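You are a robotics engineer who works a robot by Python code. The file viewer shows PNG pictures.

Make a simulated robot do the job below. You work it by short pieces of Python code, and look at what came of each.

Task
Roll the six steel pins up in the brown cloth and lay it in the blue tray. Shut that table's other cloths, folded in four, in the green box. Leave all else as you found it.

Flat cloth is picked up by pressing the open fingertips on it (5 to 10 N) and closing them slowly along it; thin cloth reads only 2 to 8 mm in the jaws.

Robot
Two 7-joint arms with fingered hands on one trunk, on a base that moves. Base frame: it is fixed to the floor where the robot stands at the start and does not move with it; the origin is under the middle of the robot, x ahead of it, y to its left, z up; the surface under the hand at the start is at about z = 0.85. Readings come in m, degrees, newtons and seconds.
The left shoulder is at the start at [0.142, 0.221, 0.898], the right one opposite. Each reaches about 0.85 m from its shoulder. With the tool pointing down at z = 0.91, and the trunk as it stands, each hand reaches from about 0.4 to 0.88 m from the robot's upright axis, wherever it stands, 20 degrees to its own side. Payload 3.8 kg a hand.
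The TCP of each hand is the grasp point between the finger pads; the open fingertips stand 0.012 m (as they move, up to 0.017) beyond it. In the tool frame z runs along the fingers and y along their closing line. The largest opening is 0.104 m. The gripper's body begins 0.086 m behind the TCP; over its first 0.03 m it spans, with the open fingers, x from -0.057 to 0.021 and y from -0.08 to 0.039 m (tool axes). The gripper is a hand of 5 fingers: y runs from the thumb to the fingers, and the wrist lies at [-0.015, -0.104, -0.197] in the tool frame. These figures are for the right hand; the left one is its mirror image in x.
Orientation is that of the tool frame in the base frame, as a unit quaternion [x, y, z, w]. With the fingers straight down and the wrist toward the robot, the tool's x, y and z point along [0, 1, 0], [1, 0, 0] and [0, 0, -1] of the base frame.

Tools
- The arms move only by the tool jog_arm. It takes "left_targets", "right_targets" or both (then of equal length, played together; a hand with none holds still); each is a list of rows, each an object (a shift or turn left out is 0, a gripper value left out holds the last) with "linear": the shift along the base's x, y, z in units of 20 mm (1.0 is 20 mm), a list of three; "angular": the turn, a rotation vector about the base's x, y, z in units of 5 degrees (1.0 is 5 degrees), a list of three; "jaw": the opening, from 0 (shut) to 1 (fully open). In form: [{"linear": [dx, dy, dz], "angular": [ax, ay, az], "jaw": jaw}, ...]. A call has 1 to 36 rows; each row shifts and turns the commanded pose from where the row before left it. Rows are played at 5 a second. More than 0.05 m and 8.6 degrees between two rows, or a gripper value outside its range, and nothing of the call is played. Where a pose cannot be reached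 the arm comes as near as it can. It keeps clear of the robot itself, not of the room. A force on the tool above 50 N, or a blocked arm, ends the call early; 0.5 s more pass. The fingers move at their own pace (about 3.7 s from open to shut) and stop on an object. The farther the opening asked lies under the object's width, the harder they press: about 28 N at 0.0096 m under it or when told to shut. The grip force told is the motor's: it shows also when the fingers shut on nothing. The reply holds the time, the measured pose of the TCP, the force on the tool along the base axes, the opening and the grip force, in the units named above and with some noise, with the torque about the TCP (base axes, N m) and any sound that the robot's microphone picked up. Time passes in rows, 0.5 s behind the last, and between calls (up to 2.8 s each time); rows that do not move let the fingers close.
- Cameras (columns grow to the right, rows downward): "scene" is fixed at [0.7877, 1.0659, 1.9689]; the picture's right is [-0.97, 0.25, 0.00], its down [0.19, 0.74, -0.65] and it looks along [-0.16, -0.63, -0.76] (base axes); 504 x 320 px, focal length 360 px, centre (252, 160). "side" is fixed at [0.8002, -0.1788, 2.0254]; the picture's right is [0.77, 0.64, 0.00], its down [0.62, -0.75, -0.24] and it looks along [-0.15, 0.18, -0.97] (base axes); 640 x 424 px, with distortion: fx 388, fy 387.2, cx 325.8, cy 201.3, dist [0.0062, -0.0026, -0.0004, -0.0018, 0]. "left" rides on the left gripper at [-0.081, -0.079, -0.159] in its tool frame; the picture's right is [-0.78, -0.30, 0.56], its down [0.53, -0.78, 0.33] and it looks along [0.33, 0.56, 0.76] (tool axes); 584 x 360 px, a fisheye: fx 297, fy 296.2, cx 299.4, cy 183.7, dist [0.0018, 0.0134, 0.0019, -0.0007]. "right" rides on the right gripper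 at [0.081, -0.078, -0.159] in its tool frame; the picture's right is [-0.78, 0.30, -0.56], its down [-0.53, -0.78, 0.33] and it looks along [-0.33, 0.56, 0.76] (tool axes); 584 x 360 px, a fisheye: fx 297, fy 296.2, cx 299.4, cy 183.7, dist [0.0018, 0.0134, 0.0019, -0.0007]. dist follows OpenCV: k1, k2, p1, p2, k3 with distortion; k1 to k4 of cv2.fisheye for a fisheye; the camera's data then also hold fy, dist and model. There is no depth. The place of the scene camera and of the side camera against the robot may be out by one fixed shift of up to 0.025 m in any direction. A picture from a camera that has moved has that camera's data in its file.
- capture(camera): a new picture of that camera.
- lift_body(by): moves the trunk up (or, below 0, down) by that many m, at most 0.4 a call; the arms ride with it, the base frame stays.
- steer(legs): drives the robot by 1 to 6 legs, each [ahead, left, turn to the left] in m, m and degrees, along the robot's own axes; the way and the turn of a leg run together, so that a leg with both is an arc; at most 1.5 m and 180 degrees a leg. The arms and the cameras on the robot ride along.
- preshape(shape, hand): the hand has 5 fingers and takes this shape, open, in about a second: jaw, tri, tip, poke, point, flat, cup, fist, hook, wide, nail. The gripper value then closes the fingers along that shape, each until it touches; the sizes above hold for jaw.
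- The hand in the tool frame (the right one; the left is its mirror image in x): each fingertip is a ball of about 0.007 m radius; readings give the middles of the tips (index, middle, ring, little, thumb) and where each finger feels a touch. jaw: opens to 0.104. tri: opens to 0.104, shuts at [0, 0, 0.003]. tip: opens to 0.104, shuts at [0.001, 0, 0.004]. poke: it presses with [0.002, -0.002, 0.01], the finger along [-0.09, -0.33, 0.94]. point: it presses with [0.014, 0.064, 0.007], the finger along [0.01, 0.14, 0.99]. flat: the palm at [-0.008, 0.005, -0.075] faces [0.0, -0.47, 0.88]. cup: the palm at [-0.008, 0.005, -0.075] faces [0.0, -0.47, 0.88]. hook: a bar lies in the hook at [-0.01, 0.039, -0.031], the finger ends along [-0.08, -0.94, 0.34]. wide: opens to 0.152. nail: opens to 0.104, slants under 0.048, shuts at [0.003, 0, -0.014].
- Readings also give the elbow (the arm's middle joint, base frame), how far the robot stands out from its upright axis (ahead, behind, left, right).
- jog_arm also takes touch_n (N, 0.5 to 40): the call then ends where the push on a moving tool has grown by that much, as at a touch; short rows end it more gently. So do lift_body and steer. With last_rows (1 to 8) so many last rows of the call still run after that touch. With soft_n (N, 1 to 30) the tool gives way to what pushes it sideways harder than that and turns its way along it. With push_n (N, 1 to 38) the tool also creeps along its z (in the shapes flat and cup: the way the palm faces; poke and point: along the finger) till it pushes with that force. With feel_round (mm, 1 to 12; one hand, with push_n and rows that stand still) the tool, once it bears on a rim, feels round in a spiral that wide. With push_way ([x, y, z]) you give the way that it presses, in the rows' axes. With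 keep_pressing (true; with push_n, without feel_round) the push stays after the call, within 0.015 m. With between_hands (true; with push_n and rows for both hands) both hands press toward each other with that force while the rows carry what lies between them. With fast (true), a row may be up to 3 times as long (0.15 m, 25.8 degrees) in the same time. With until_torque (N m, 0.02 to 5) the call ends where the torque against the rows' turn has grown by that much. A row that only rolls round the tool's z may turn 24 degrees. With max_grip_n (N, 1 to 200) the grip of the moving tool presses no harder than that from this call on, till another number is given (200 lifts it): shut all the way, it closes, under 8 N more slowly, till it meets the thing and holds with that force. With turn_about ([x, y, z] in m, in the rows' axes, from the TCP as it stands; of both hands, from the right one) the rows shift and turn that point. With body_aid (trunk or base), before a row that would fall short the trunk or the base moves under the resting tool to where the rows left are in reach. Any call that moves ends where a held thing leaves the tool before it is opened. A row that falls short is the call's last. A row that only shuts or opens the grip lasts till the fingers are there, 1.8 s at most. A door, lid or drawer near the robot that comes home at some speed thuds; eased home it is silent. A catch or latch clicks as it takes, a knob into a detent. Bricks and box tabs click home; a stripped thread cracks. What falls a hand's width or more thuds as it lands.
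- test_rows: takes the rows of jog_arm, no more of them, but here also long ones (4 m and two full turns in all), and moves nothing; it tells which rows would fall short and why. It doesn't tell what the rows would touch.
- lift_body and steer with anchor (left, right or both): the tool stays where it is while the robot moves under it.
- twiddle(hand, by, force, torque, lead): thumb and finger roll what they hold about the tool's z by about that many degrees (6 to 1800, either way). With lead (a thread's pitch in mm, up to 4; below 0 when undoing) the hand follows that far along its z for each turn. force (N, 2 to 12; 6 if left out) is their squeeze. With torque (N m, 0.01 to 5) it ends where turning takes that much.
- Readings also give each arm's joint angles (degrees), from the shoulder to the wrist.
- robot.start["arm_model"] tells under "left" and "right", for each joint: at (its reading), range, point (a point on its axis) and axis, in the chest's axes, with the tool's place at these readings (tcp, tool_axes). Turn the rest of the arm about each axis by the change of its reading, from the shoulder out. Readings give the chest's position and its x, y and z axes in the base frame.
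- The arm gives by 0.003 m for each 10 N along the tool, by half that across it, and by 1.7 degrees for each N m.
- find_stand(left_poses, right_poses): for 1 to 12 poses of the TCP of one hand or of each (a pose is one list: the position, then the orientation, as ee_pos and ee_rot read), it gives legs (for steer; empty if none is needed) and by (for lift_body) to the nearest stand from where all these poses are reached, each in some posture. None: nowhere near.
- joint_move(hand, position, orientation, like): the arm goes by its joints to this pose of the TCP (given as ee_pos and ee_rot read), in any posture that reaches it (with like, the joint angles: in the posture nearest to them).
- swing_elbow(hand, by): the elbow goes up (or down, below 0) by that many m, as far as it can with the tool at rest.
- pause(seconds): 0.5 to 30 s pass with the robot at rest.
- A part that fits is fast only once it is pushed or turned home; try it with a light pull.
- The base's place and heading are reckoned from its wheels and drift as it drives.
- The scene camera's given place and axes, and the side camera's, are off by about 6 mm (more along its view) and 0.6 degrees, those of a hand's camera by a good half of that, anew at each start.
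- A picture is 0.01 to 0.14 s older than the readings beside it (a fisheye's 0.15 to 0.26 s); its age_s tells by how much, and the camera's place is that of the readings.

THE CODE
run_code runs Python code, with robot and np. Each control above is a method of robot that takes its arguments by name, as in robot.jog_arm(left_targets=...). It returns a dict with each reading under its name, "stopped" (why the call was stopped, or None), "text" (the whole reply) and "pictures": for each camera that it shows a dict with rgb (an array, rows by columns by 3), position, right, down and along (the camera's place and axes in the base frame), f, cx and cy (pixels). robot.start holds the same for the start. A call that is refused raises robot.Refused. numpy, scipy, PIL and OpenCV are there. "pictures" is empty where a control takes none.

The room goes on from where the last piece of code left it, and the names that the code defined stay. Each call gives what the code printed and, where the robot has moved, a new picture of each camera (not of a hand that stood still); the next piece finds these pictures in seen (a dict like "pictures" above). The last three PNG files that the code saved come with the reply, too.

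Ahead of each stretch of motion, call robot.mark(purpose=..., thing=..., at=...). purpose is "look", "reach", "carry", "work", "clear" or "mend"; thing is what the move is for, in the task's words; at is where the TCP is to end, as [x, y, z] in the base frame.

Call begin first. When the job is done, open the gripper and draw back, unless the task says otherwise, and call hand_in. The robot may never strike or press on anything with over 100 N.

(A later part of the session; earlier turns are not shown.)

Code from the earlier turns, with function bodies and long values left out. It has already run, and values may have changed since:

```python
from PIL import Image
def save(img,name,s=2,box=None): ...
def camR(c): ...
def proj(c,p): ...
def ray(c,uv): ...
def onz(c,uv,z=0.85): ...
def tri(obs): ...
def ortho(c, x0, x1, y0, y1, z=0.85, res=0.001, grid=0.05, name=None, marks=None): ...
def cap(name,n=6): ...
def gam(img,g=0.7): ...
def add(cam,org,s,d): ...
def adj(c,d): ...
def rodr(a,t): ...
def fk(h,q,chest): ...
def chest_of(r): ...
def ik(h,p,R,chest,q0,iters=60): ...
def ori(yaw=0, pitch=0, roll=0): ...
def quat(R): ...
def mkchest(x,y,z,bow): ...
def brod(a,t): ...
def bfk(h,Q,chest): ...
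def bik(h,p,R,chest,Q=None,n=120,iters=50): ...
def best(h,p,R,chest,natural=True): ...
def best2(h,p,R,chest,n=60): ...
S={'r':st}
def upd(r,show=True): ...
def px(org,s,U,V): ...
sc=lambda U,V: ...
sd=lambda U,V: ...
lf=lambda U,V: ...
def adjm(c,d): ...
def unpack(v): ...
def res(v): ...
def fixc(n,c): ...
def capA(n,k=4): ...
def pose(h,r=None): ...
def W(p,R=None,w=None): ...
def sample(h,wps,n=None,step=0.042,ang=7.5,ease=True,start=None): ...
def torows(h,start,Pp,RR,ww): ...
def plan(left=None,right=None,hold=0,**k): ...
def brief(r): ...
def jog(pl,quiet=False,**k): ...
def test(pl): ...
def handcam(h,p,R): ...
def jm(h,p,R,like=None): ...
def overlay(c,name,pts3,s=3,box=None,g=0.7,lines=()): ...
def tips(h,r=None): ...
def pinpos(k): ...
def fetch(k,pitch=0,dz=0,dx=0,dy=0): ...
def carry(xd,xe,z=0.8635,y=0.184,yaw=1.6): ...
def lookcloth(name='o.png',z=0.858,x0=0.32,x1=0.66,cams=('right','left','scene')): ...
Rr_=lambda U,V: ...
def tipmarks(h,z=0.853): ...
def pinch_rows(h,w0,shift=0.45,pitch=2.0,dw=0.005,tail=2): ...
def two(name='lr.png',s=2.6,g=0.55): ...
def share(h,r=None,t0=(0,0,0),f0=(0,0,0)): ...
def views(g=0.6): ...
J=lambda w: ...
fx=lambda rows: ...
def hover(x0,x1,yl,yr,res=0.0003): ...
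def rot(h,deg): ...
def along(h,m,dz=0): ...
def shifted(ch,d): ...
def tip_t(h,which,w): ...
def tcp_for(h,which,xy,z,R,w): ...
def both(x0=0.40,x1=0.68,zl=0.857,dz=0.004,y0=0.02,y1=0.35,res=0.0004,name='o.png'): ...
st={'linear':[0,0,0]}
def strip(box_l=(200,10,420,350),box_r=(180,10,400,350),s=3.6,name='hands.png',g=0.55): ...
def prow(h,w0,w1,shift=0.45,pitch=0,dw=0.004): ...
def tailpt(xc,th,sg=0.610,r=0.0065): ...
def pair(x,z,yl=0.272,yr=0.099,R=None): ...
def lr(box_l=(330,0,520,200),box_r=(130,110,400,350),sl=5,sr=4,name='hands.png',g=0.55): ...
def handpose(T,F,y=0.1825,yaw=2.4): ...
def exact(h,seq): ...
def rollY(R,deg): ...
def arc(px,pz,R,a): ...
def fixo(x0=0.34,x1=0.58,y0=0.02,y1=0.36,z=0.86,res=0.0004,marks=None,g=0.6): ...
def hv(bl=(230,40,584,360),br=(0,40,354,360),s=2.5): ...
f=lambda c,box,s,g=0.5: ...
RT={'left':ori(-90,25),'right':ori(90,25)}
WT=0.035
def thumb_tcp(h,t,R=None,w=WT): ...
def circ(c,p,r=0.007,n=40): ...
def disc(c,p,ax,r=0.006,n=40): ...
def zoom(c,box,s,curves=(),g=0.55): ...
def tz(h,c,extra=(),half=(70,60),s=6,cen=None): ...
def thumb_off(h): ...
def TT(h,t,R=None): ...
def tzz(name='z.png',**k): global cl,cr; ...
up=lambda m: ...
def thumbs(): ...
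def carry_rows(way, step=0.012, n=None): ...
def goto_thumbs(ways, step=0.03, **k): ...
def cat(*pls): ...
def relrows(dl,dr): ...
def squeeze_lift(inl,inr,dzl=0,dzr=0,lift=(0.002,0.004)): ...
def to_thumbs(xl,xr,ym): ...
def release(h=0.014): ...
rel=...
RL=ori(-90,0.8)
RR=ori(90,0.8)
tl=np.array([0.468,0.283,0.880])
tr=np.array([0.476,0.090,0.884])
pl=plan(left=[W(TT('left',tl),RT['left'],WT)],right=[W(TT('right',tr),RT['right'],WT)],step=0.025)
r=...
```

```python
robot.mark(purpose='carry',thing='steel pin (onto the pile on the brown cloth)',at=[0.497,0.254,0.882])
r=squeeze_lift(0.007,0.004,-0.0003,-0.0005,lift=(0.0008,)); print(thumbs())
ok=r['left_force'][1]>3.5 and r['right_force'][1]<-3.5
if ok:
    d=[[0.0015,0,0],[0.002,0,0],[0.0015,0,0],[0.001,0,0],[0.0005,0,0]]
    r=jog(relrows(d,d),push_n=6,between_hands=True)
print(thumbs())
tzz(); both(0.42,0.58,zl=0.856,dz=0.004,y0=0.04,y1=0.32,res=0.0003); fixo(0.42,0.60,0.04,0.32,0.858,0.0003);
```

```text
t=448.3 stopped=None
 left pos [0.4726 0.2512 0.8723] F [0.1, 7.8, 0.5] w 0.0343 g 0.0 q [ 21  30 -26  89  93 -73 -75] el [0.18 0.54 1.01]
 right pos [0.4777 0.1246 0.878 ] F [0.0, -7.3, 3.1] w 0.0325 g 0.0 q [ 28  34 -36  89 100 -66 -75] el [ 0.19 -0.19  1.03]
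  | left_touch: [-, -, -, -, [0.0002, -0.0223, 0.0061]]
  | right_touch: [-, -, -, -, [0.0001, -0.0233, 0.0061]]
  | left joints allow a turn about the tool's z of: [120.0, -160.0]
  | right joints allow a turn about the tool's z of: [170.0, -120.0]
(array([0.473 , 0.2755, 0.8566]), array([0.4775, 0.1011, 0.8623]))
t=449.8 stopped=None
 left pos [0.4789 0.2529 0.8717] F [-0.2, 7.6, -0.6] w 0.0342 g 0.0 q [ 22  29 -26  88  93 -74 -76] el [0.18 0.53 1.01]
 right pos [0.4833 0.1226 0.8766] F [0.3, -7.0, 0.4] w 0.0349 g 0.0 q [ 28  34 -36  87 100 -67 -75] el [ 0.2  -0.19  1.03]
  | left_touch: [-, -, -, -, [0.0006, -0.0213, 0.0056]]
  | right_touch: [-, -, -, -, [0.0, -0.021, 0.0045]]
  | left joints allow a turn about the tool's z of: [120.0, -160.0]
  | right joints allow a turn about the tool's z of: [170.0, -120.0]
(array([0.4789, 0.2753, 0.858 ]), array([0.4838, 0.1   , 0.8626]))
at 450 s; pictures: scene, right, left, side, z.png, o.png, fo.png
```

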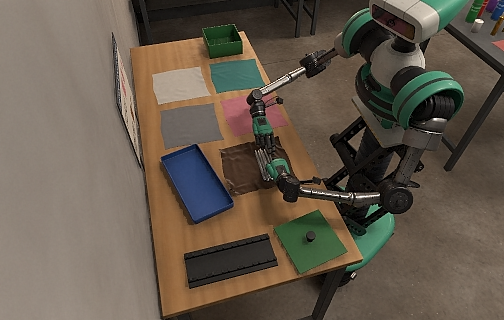

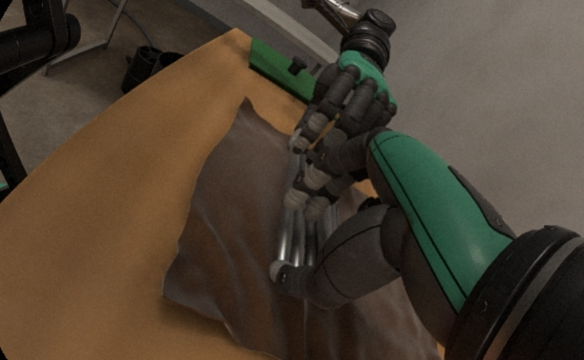

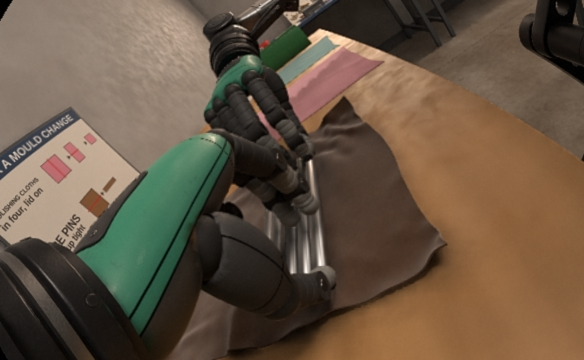

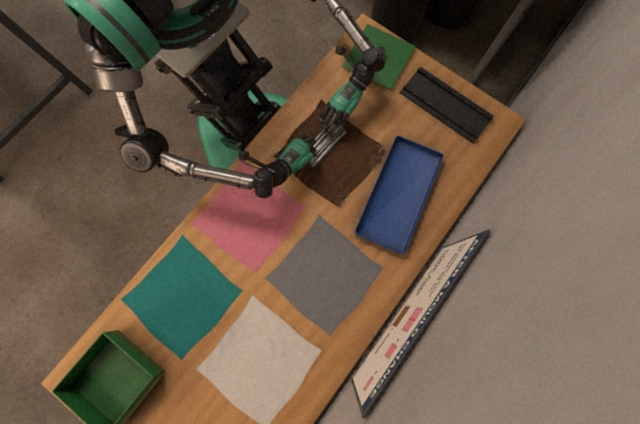

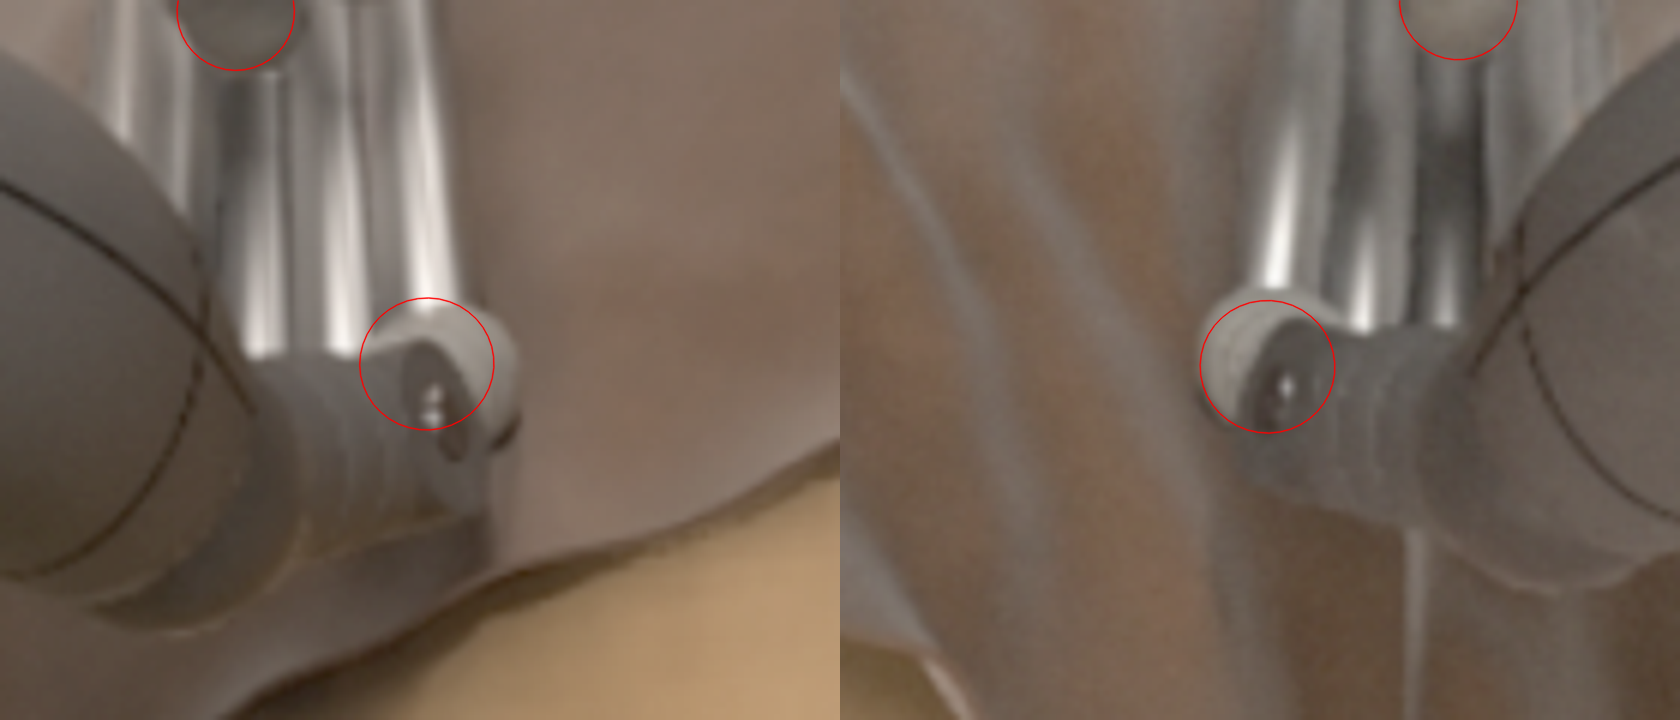

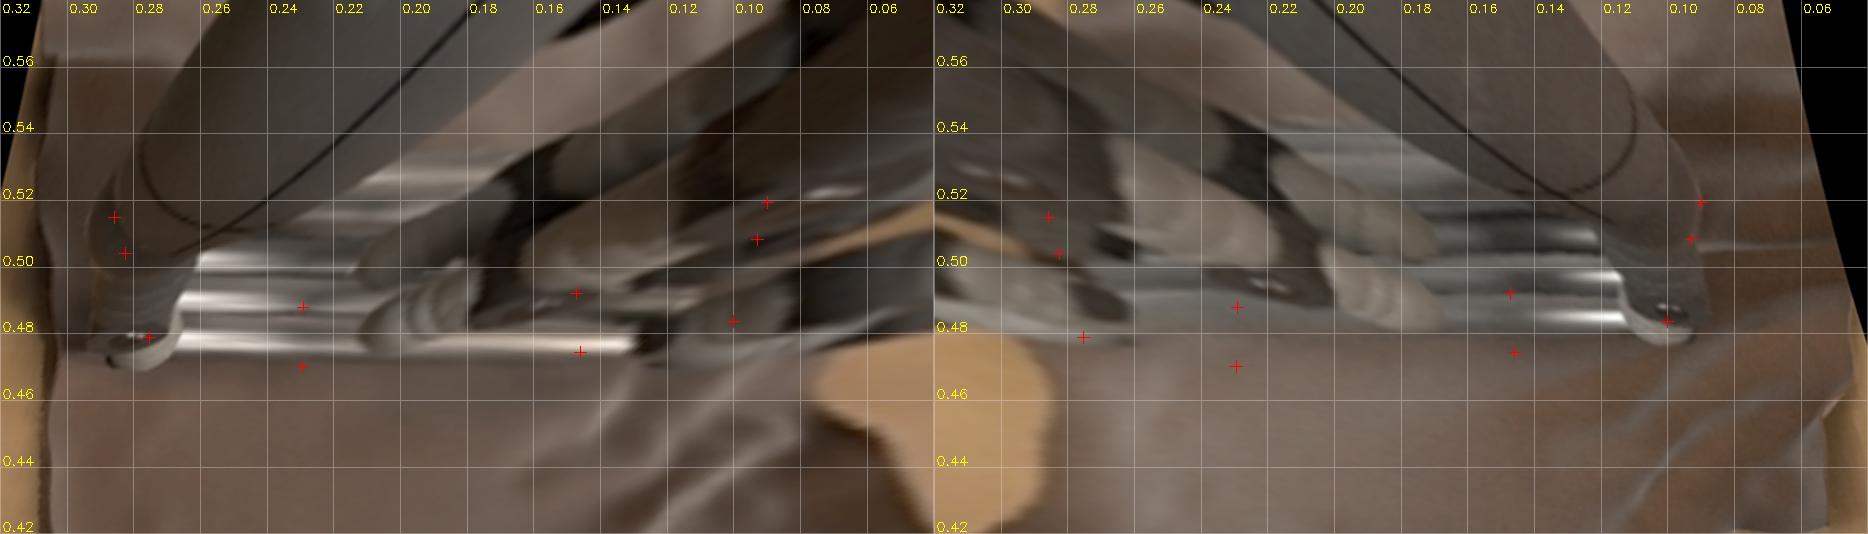

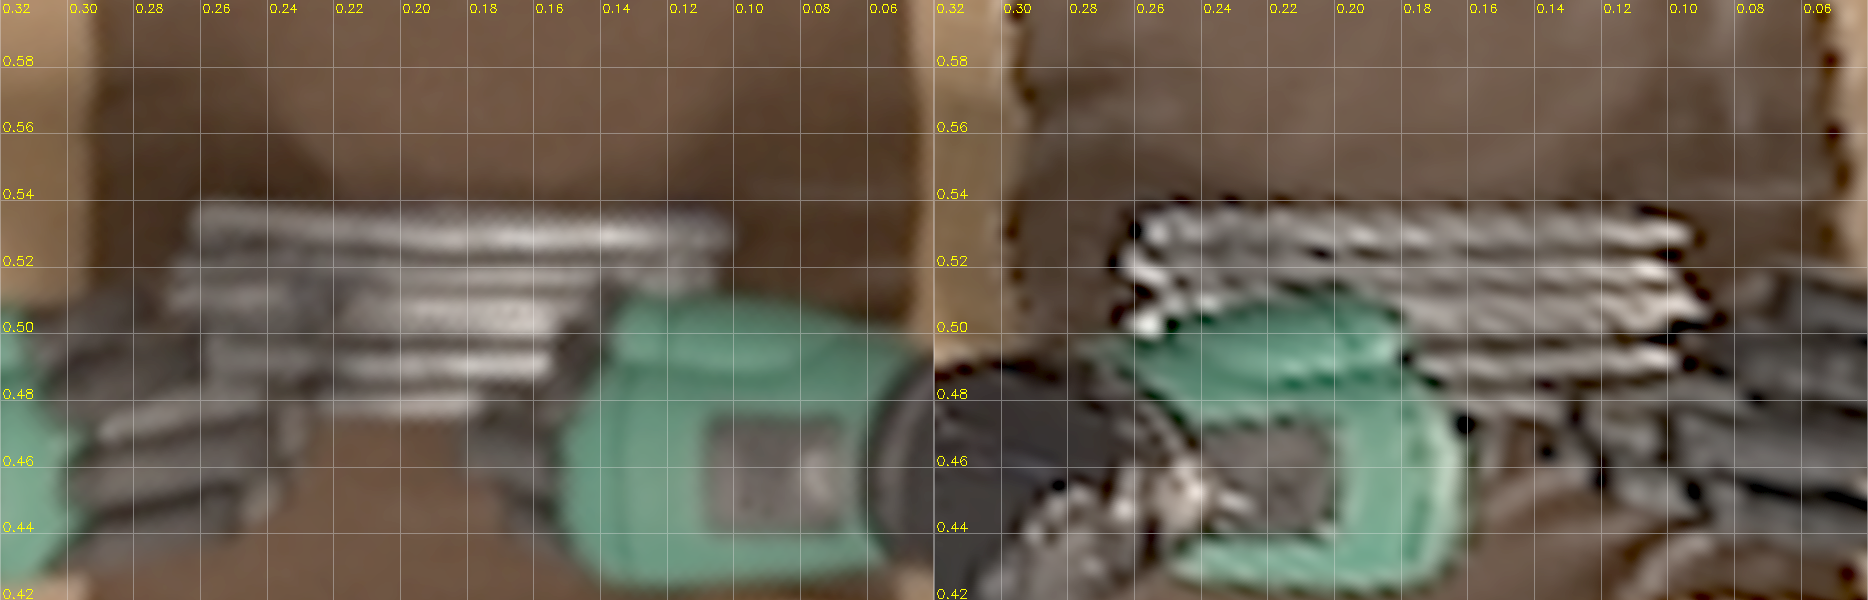

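```python
dx,dy,da=to_thumbs(0.4955,0.5005,0.1865); print(dx,dy,da)
r=jog(carry_rows([([-0.001,0,0.006],0),([0.001,0,0.014],0),([dx*0.7,dy,0.0165],da),([dx,dy,0.0135],da)],step=0.006),push_n=5.5,between_hands=True)
print(thumbs())
tzz(); both(0.42,0.58,zl=0.866,dz=0.004,y0=0.04,y1=0.32,res=0.0003);
```

```text
0.016659902739510235 -0.0011479743786670937 0.016638336927346176
t=452.3 stopped=None
 left pos [0.496  0.253  0.8843] F [0.0, 5.6, -0.7] w 0.0333 g 0.1 q [ 26  28 -26  85  93 -75 -75] el [0.2  0.53 1.01]
 right pos [0.4997 0.1203 0.8898] F [0.4, -5.2, -0.7] w 0.0329 g 0.1 q [ 32  32 -36  84 100 -69 -75] el [ 0.21 -0.18  1.03]
  | left_touch: [-, -, -, -, [0.0002, -0.0199, 0.0057]]
  | right_touch: [-, -, -, -, [0.0001, -0.019, 0.0062]]
  | left joints allow a turn about the tool's z of: [120.0, -170.0]
  | right joints allow a turn about the tool's z of: [160.0, -120.0]
(array([0.4953, 0.2743, 0.8713]), array([0.4984, 0.0993, 0.877 ]))
at 452 s; pictures: scene, right, left, side, z.png, o.png
```

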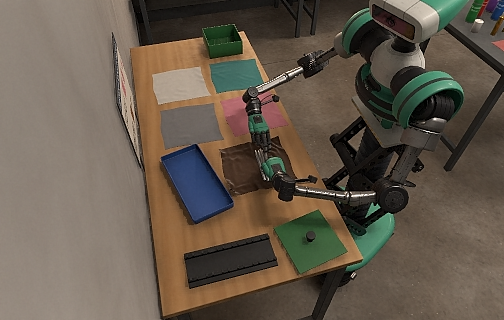

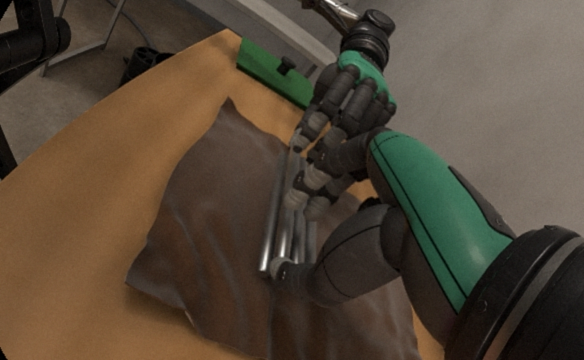

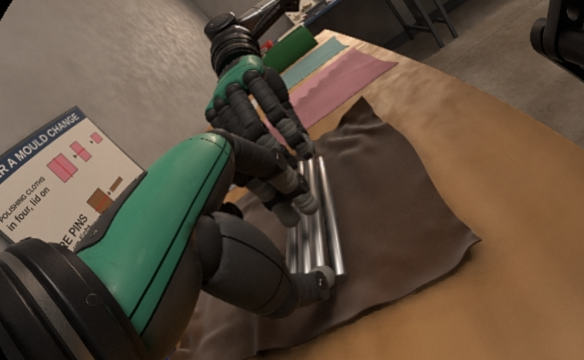

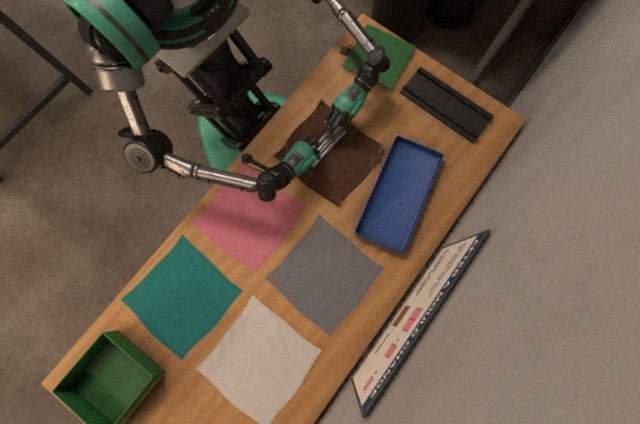

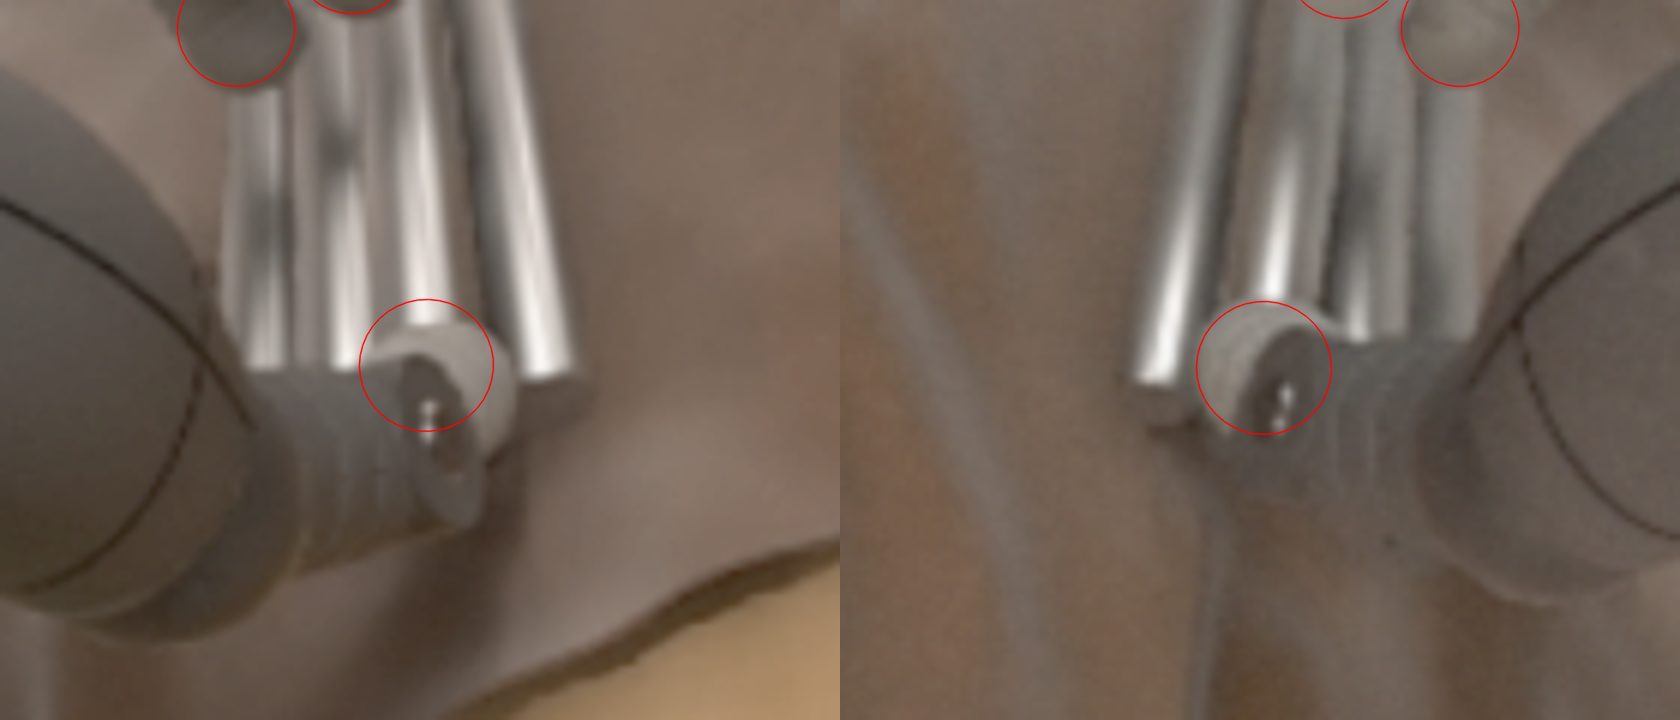

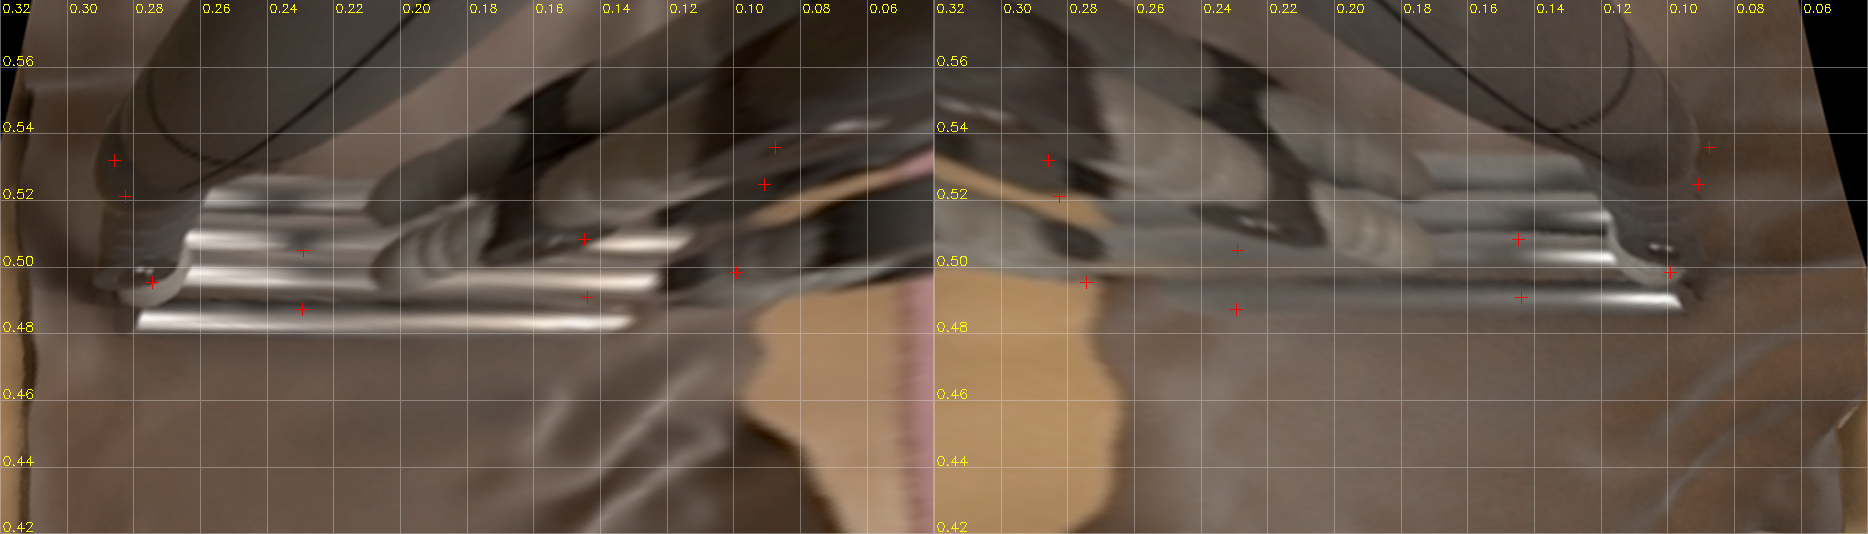

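```python
r=jog(relrows([[0.0003,0,-0.0013],[0,0,-0.0012],[0,0,-0.0008],[0,0,0]],[[0.0005,0,-0.0014],[0,0,-0.0013],[0,0,-0.0009],[0,0,0]]),push_n=4.5,between_hands=True)
print(thumbs())
robot.mark(purpose='clear',thing='steel pin',at=[0.496,0.263,0.895])
r=jog(rel,quiet=True)
fixo(0.38,0.60,0.03,0.33,0.858,0.00035); tzz(half=(70,70))
```

```text
t=453.7 stopped=None
 left pos [0.4958 0.2528 0.8817] F [-0.1, 4.8, -0.4] w 0.0347 g 0.1 q [ 26  28 -26  85  93 -75 -76] el [0.2  0.53 1.01]
 right pos [0.5008 0.1202 0.8863] F [0.4, -4.3, -0.5] w 0.0339 g 0.1 q [ 31  32 -36  84 100 -69 -76] el [ 0.21 -0.18  1.03]
  | left_touch: [-, -, -, -, [0.0006, -0.0194, 0.0049]]
  | right_touch: [-, -, -, -, [-0.0003, -0.0189, 0.0046]]
  | left joints allow a turn about the tool's z of: [120.0, -170.0]
  | right joints allow a turn about the tool's z of: [160.0, -120.0]
(array([0.4951, 0.2741, 0.8687]), array([0.5014, 0.0985, 0.8729]))
at 455 s; pictures: scene, right, left, side, fo.png, z.png
```

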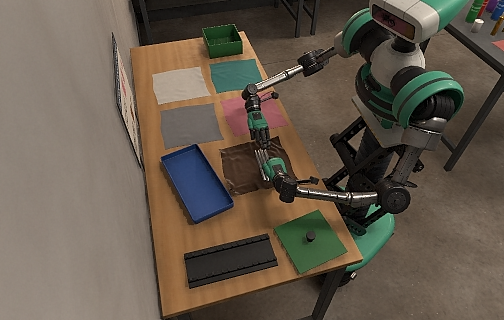

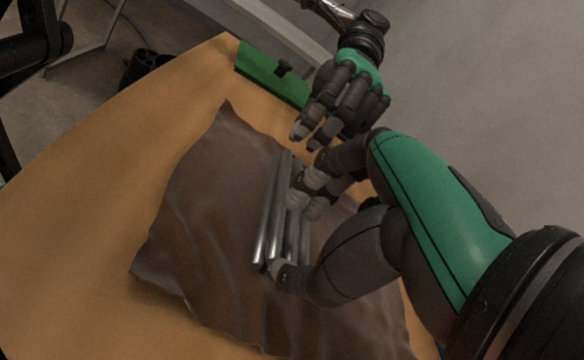

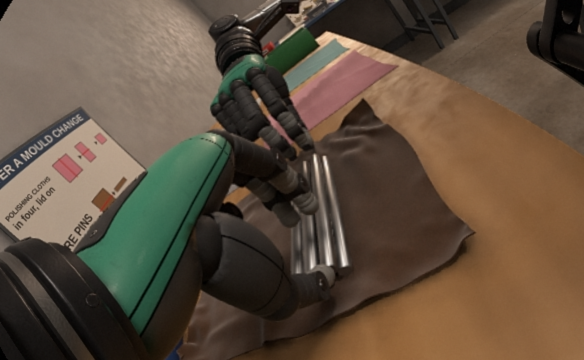

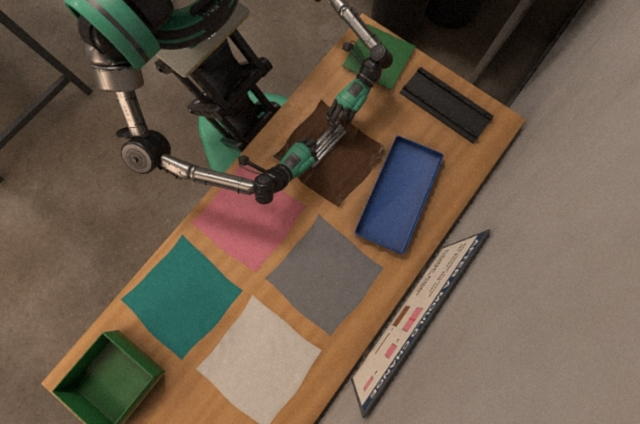

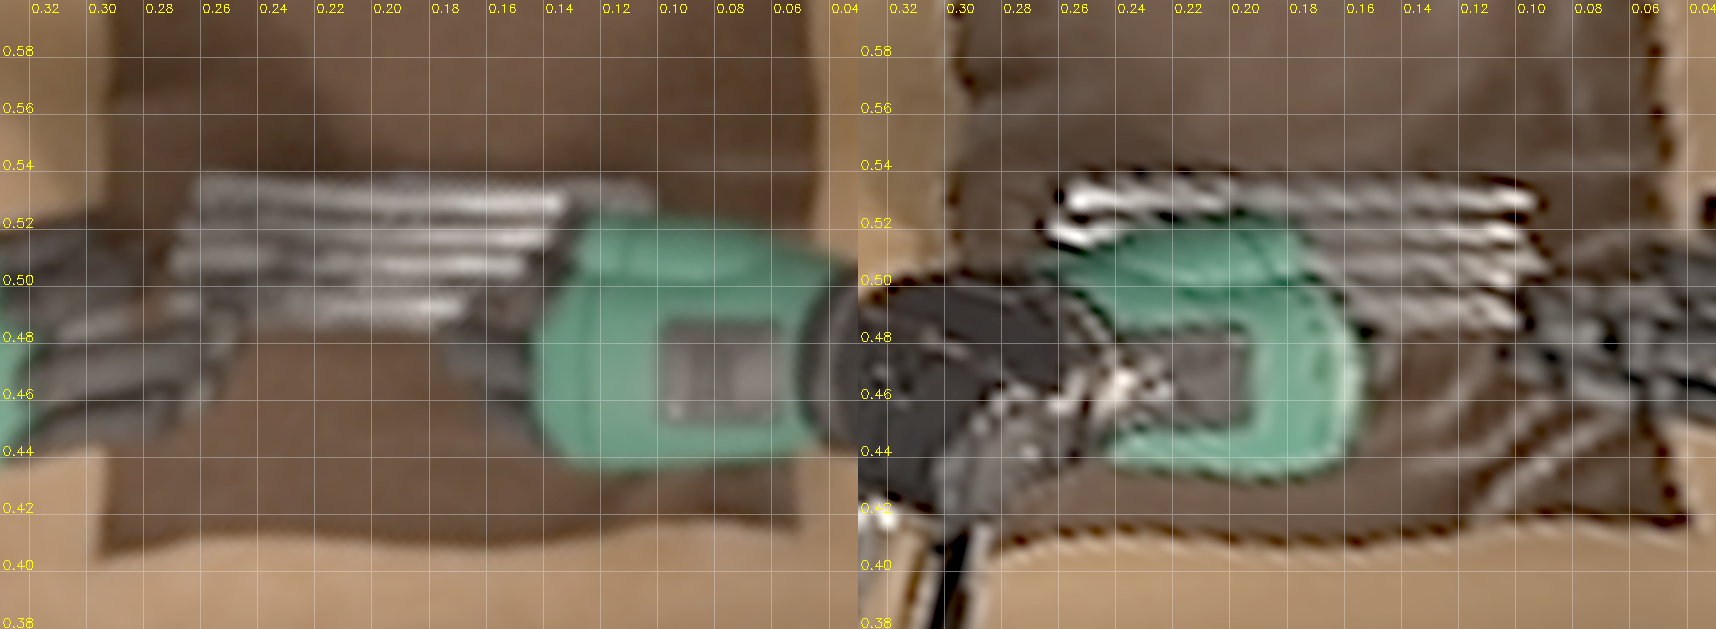

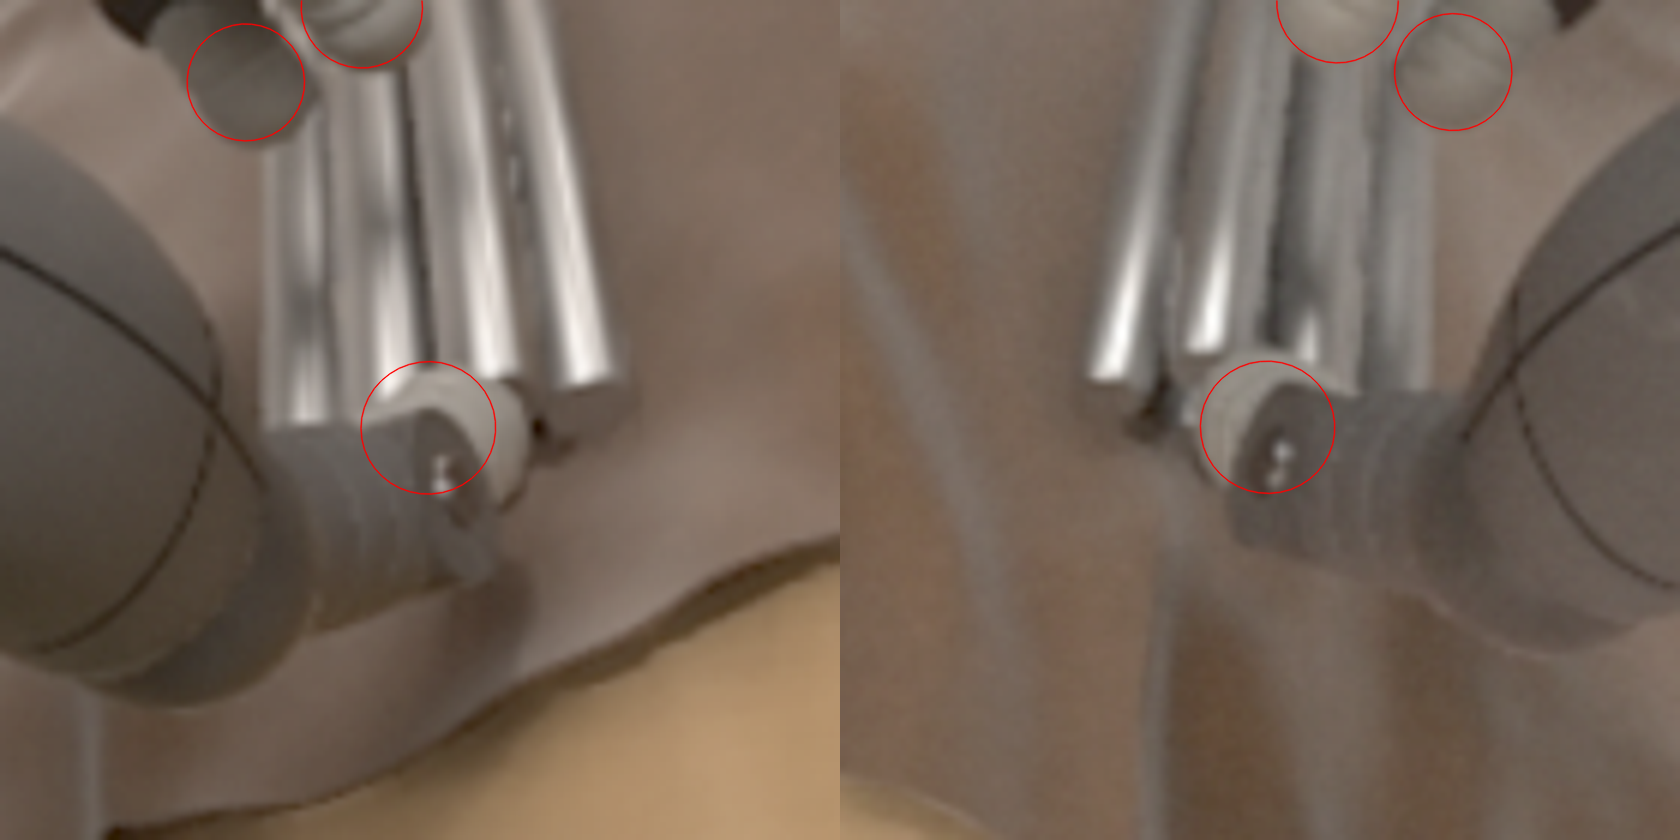

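```python
robot.mark(purpose='reach',thing='brown cloth (near corners)',at=[0.414,0.266,0.8625])
pl=plan(left=[W([0.445,0.266,0.895],ori(-90,10),0.04),W([0.414,0.266,0.876],RL)],right=[W([0.453,0.095,0.899],ori(90,10),0.04),W([0.423,0.091,0.880],RR)],step=0.03)
r=jog(pl,quiet=True)
Z={h:(np.array(S['r'][h+'_ft_torque']),np.array(S['r'][h+'_force'])) for h in ('left','right')}
r=jog(plan(left=[W([0.414,0.266,0.8622])],right=[W([0.423,0.091,0.8665])],step=0.008),quiet=True)
r=jog(dict(left_targets=[st]*3,right_targets=[st]*3),push_n=9)
for h in ('left','right'): share(h,t0=Z[h][0],f0=Z[h][1])
print(tips('left')[[0,1,4]],tips('right')[[0,1,4]])
hv((170,100,480,360),(104,100,414,360),3);
```

```text
t=459.0 stopped=None
 left pos [0.4134 0.2661 0.8596] F [-0.4, 0.4, 12.0] w 0.0408 g 0.1 q [ 21  38 -36 109  70 -74 -51] el [0.17 0.57 1.03]
 right pos [0.4229 0.092  0.8651] F [-0.1, -0.8, 10.4] w 0.0405 g 0.1 q [ 29  44 -45 108  77 -68 -50] el [ 0.18 -0.23  1.06]
  | left_mean force: [0.13, 0.23, 5.82]
  | left_touch: [-, -, -, -, [-0.0029, -0.0312, 0.012]]
  | right_mean force: [-0.11, -0.34, 6.51]
  | left joints allow a turn about the tool's z of: [160.0, -130.0]
  | right joints allow a turn about the tool's z of: [160.0, -150.0]
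left F [-0.4  0.4  6. ] centre of push x 0.0042 y -0.0348 thumb share 1.12 tips z [ 0.0044  0.0038 -0.055   0.0027] y [ 0.0259  0.0268 -0.0285]
right F [-0.5 -0.5  6.2] centre of push x -0.0045 y -0.0189 thumb share 0.83 tips z [ 0.0043  0.0037 -0.0556  0.0031] y [ 0.0271  0.0275 -0.0283]
[[0.405  0.2401 0.8554]
 [0.421  0.2393 0.8562]
 [0.4131 0.2946 0.8566]] [[0.4144 0.1192 0.8612]
 [0.4319 0.1195 0.862 ]
 [0.4248 0.0638 0.8615]]
at 459 s; pictures: scene, right, left, side, hands.png
```

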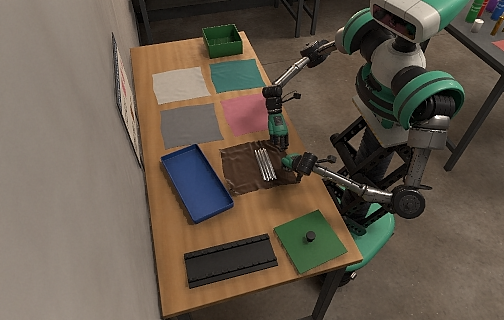

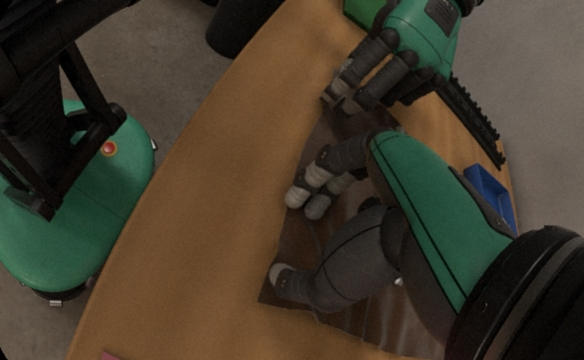

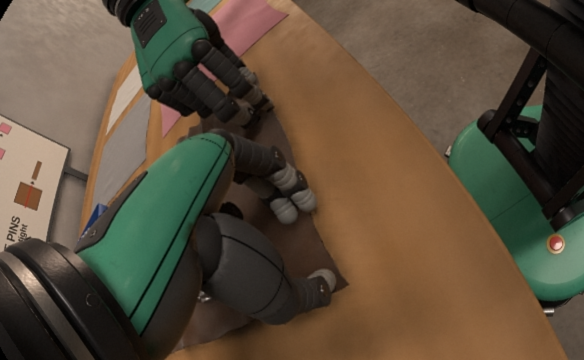

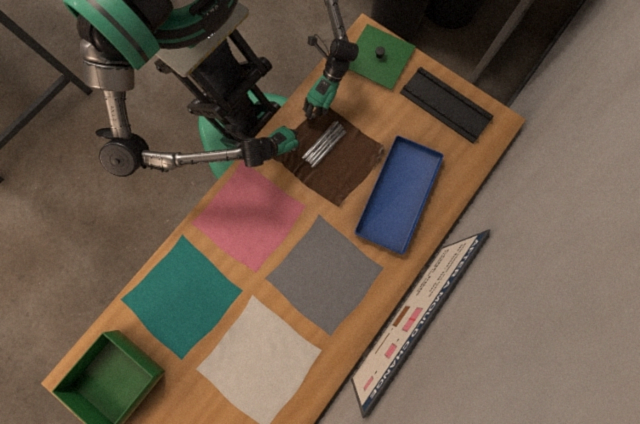

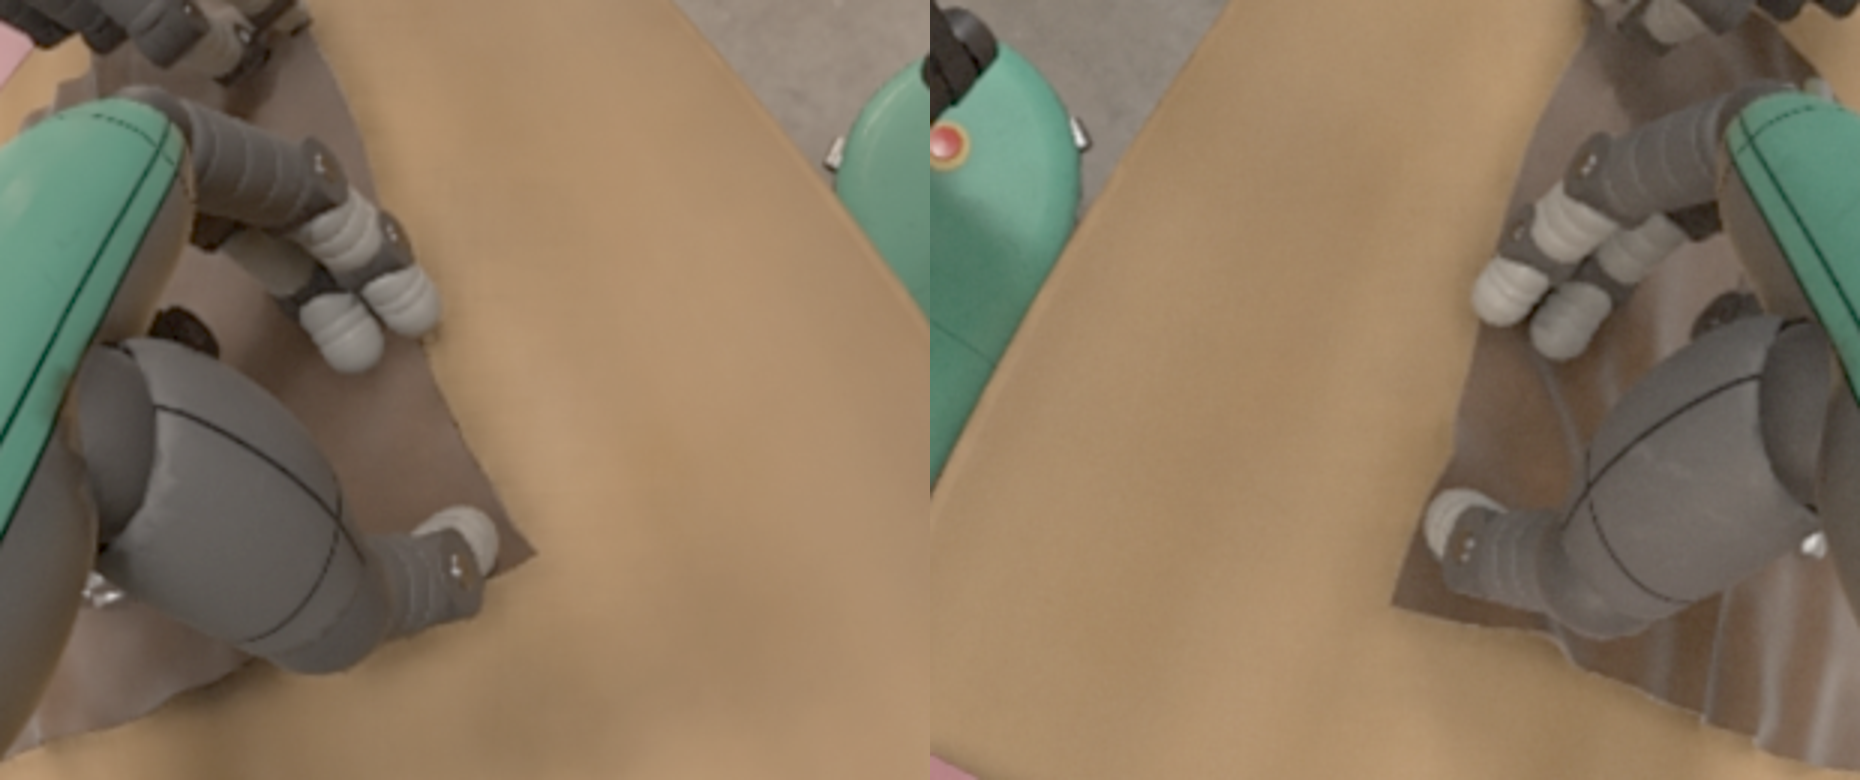

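```python
robot.mark(purpose='work',thing='brown cloth (pinch its near corners)',at=[0.414,0.255,0.860])
r=jog(dict(left_targets=prow('left',0.04,0.016,pitch=-0.7),right_targets=prow('right',0.04,0.016,pitch=-0.7)),push_n=9,quiet=True)
hv((170,100,480,360),(104,100,414,360),3); Image.open('hands.png').save('h0.png')
sh=[{'linear':[0,0,0],'jaw':0}]+[st]*2
r=jog(dict(left_targets=sh,right_targets=sh),push_n=5,max_grip_n=15)
hv((170,100,480,360),(104,100,414,360),3);
```

```text
t=462.1 stopped=None
 left pos [0.4146 0.2544 0.8576] F [0.5, -0.5, 5.4] w 0.0076 g 15.2 q [ 22  37 -37 109  69 -74 -50] el [0.17 0.56 1.02]
 right pos [0.4233 0.1033 0.8638] F [1.8, 0.9, 6.1] w 0.0050 g 15.1 q [ 30  42 -46 107  75 -69 -48] el [ 0.19 -0.22  1.05]
  | left_mean force: [0.76, -0.42, 5.42]
  | left_touch: [[-0.0059, 0.0099, 0.0112], -, -, -, -]
  | right_mean force: [0.25, 0.66, 5.76]
  | left joints allow a turn about the tool's z of: [160.0, -130.0]
  | right joints allow a turn about the tool's z of: [150.0, -160.0]
at 462 s; pictures: scene, right, left, side, h0.png, hands.png
```

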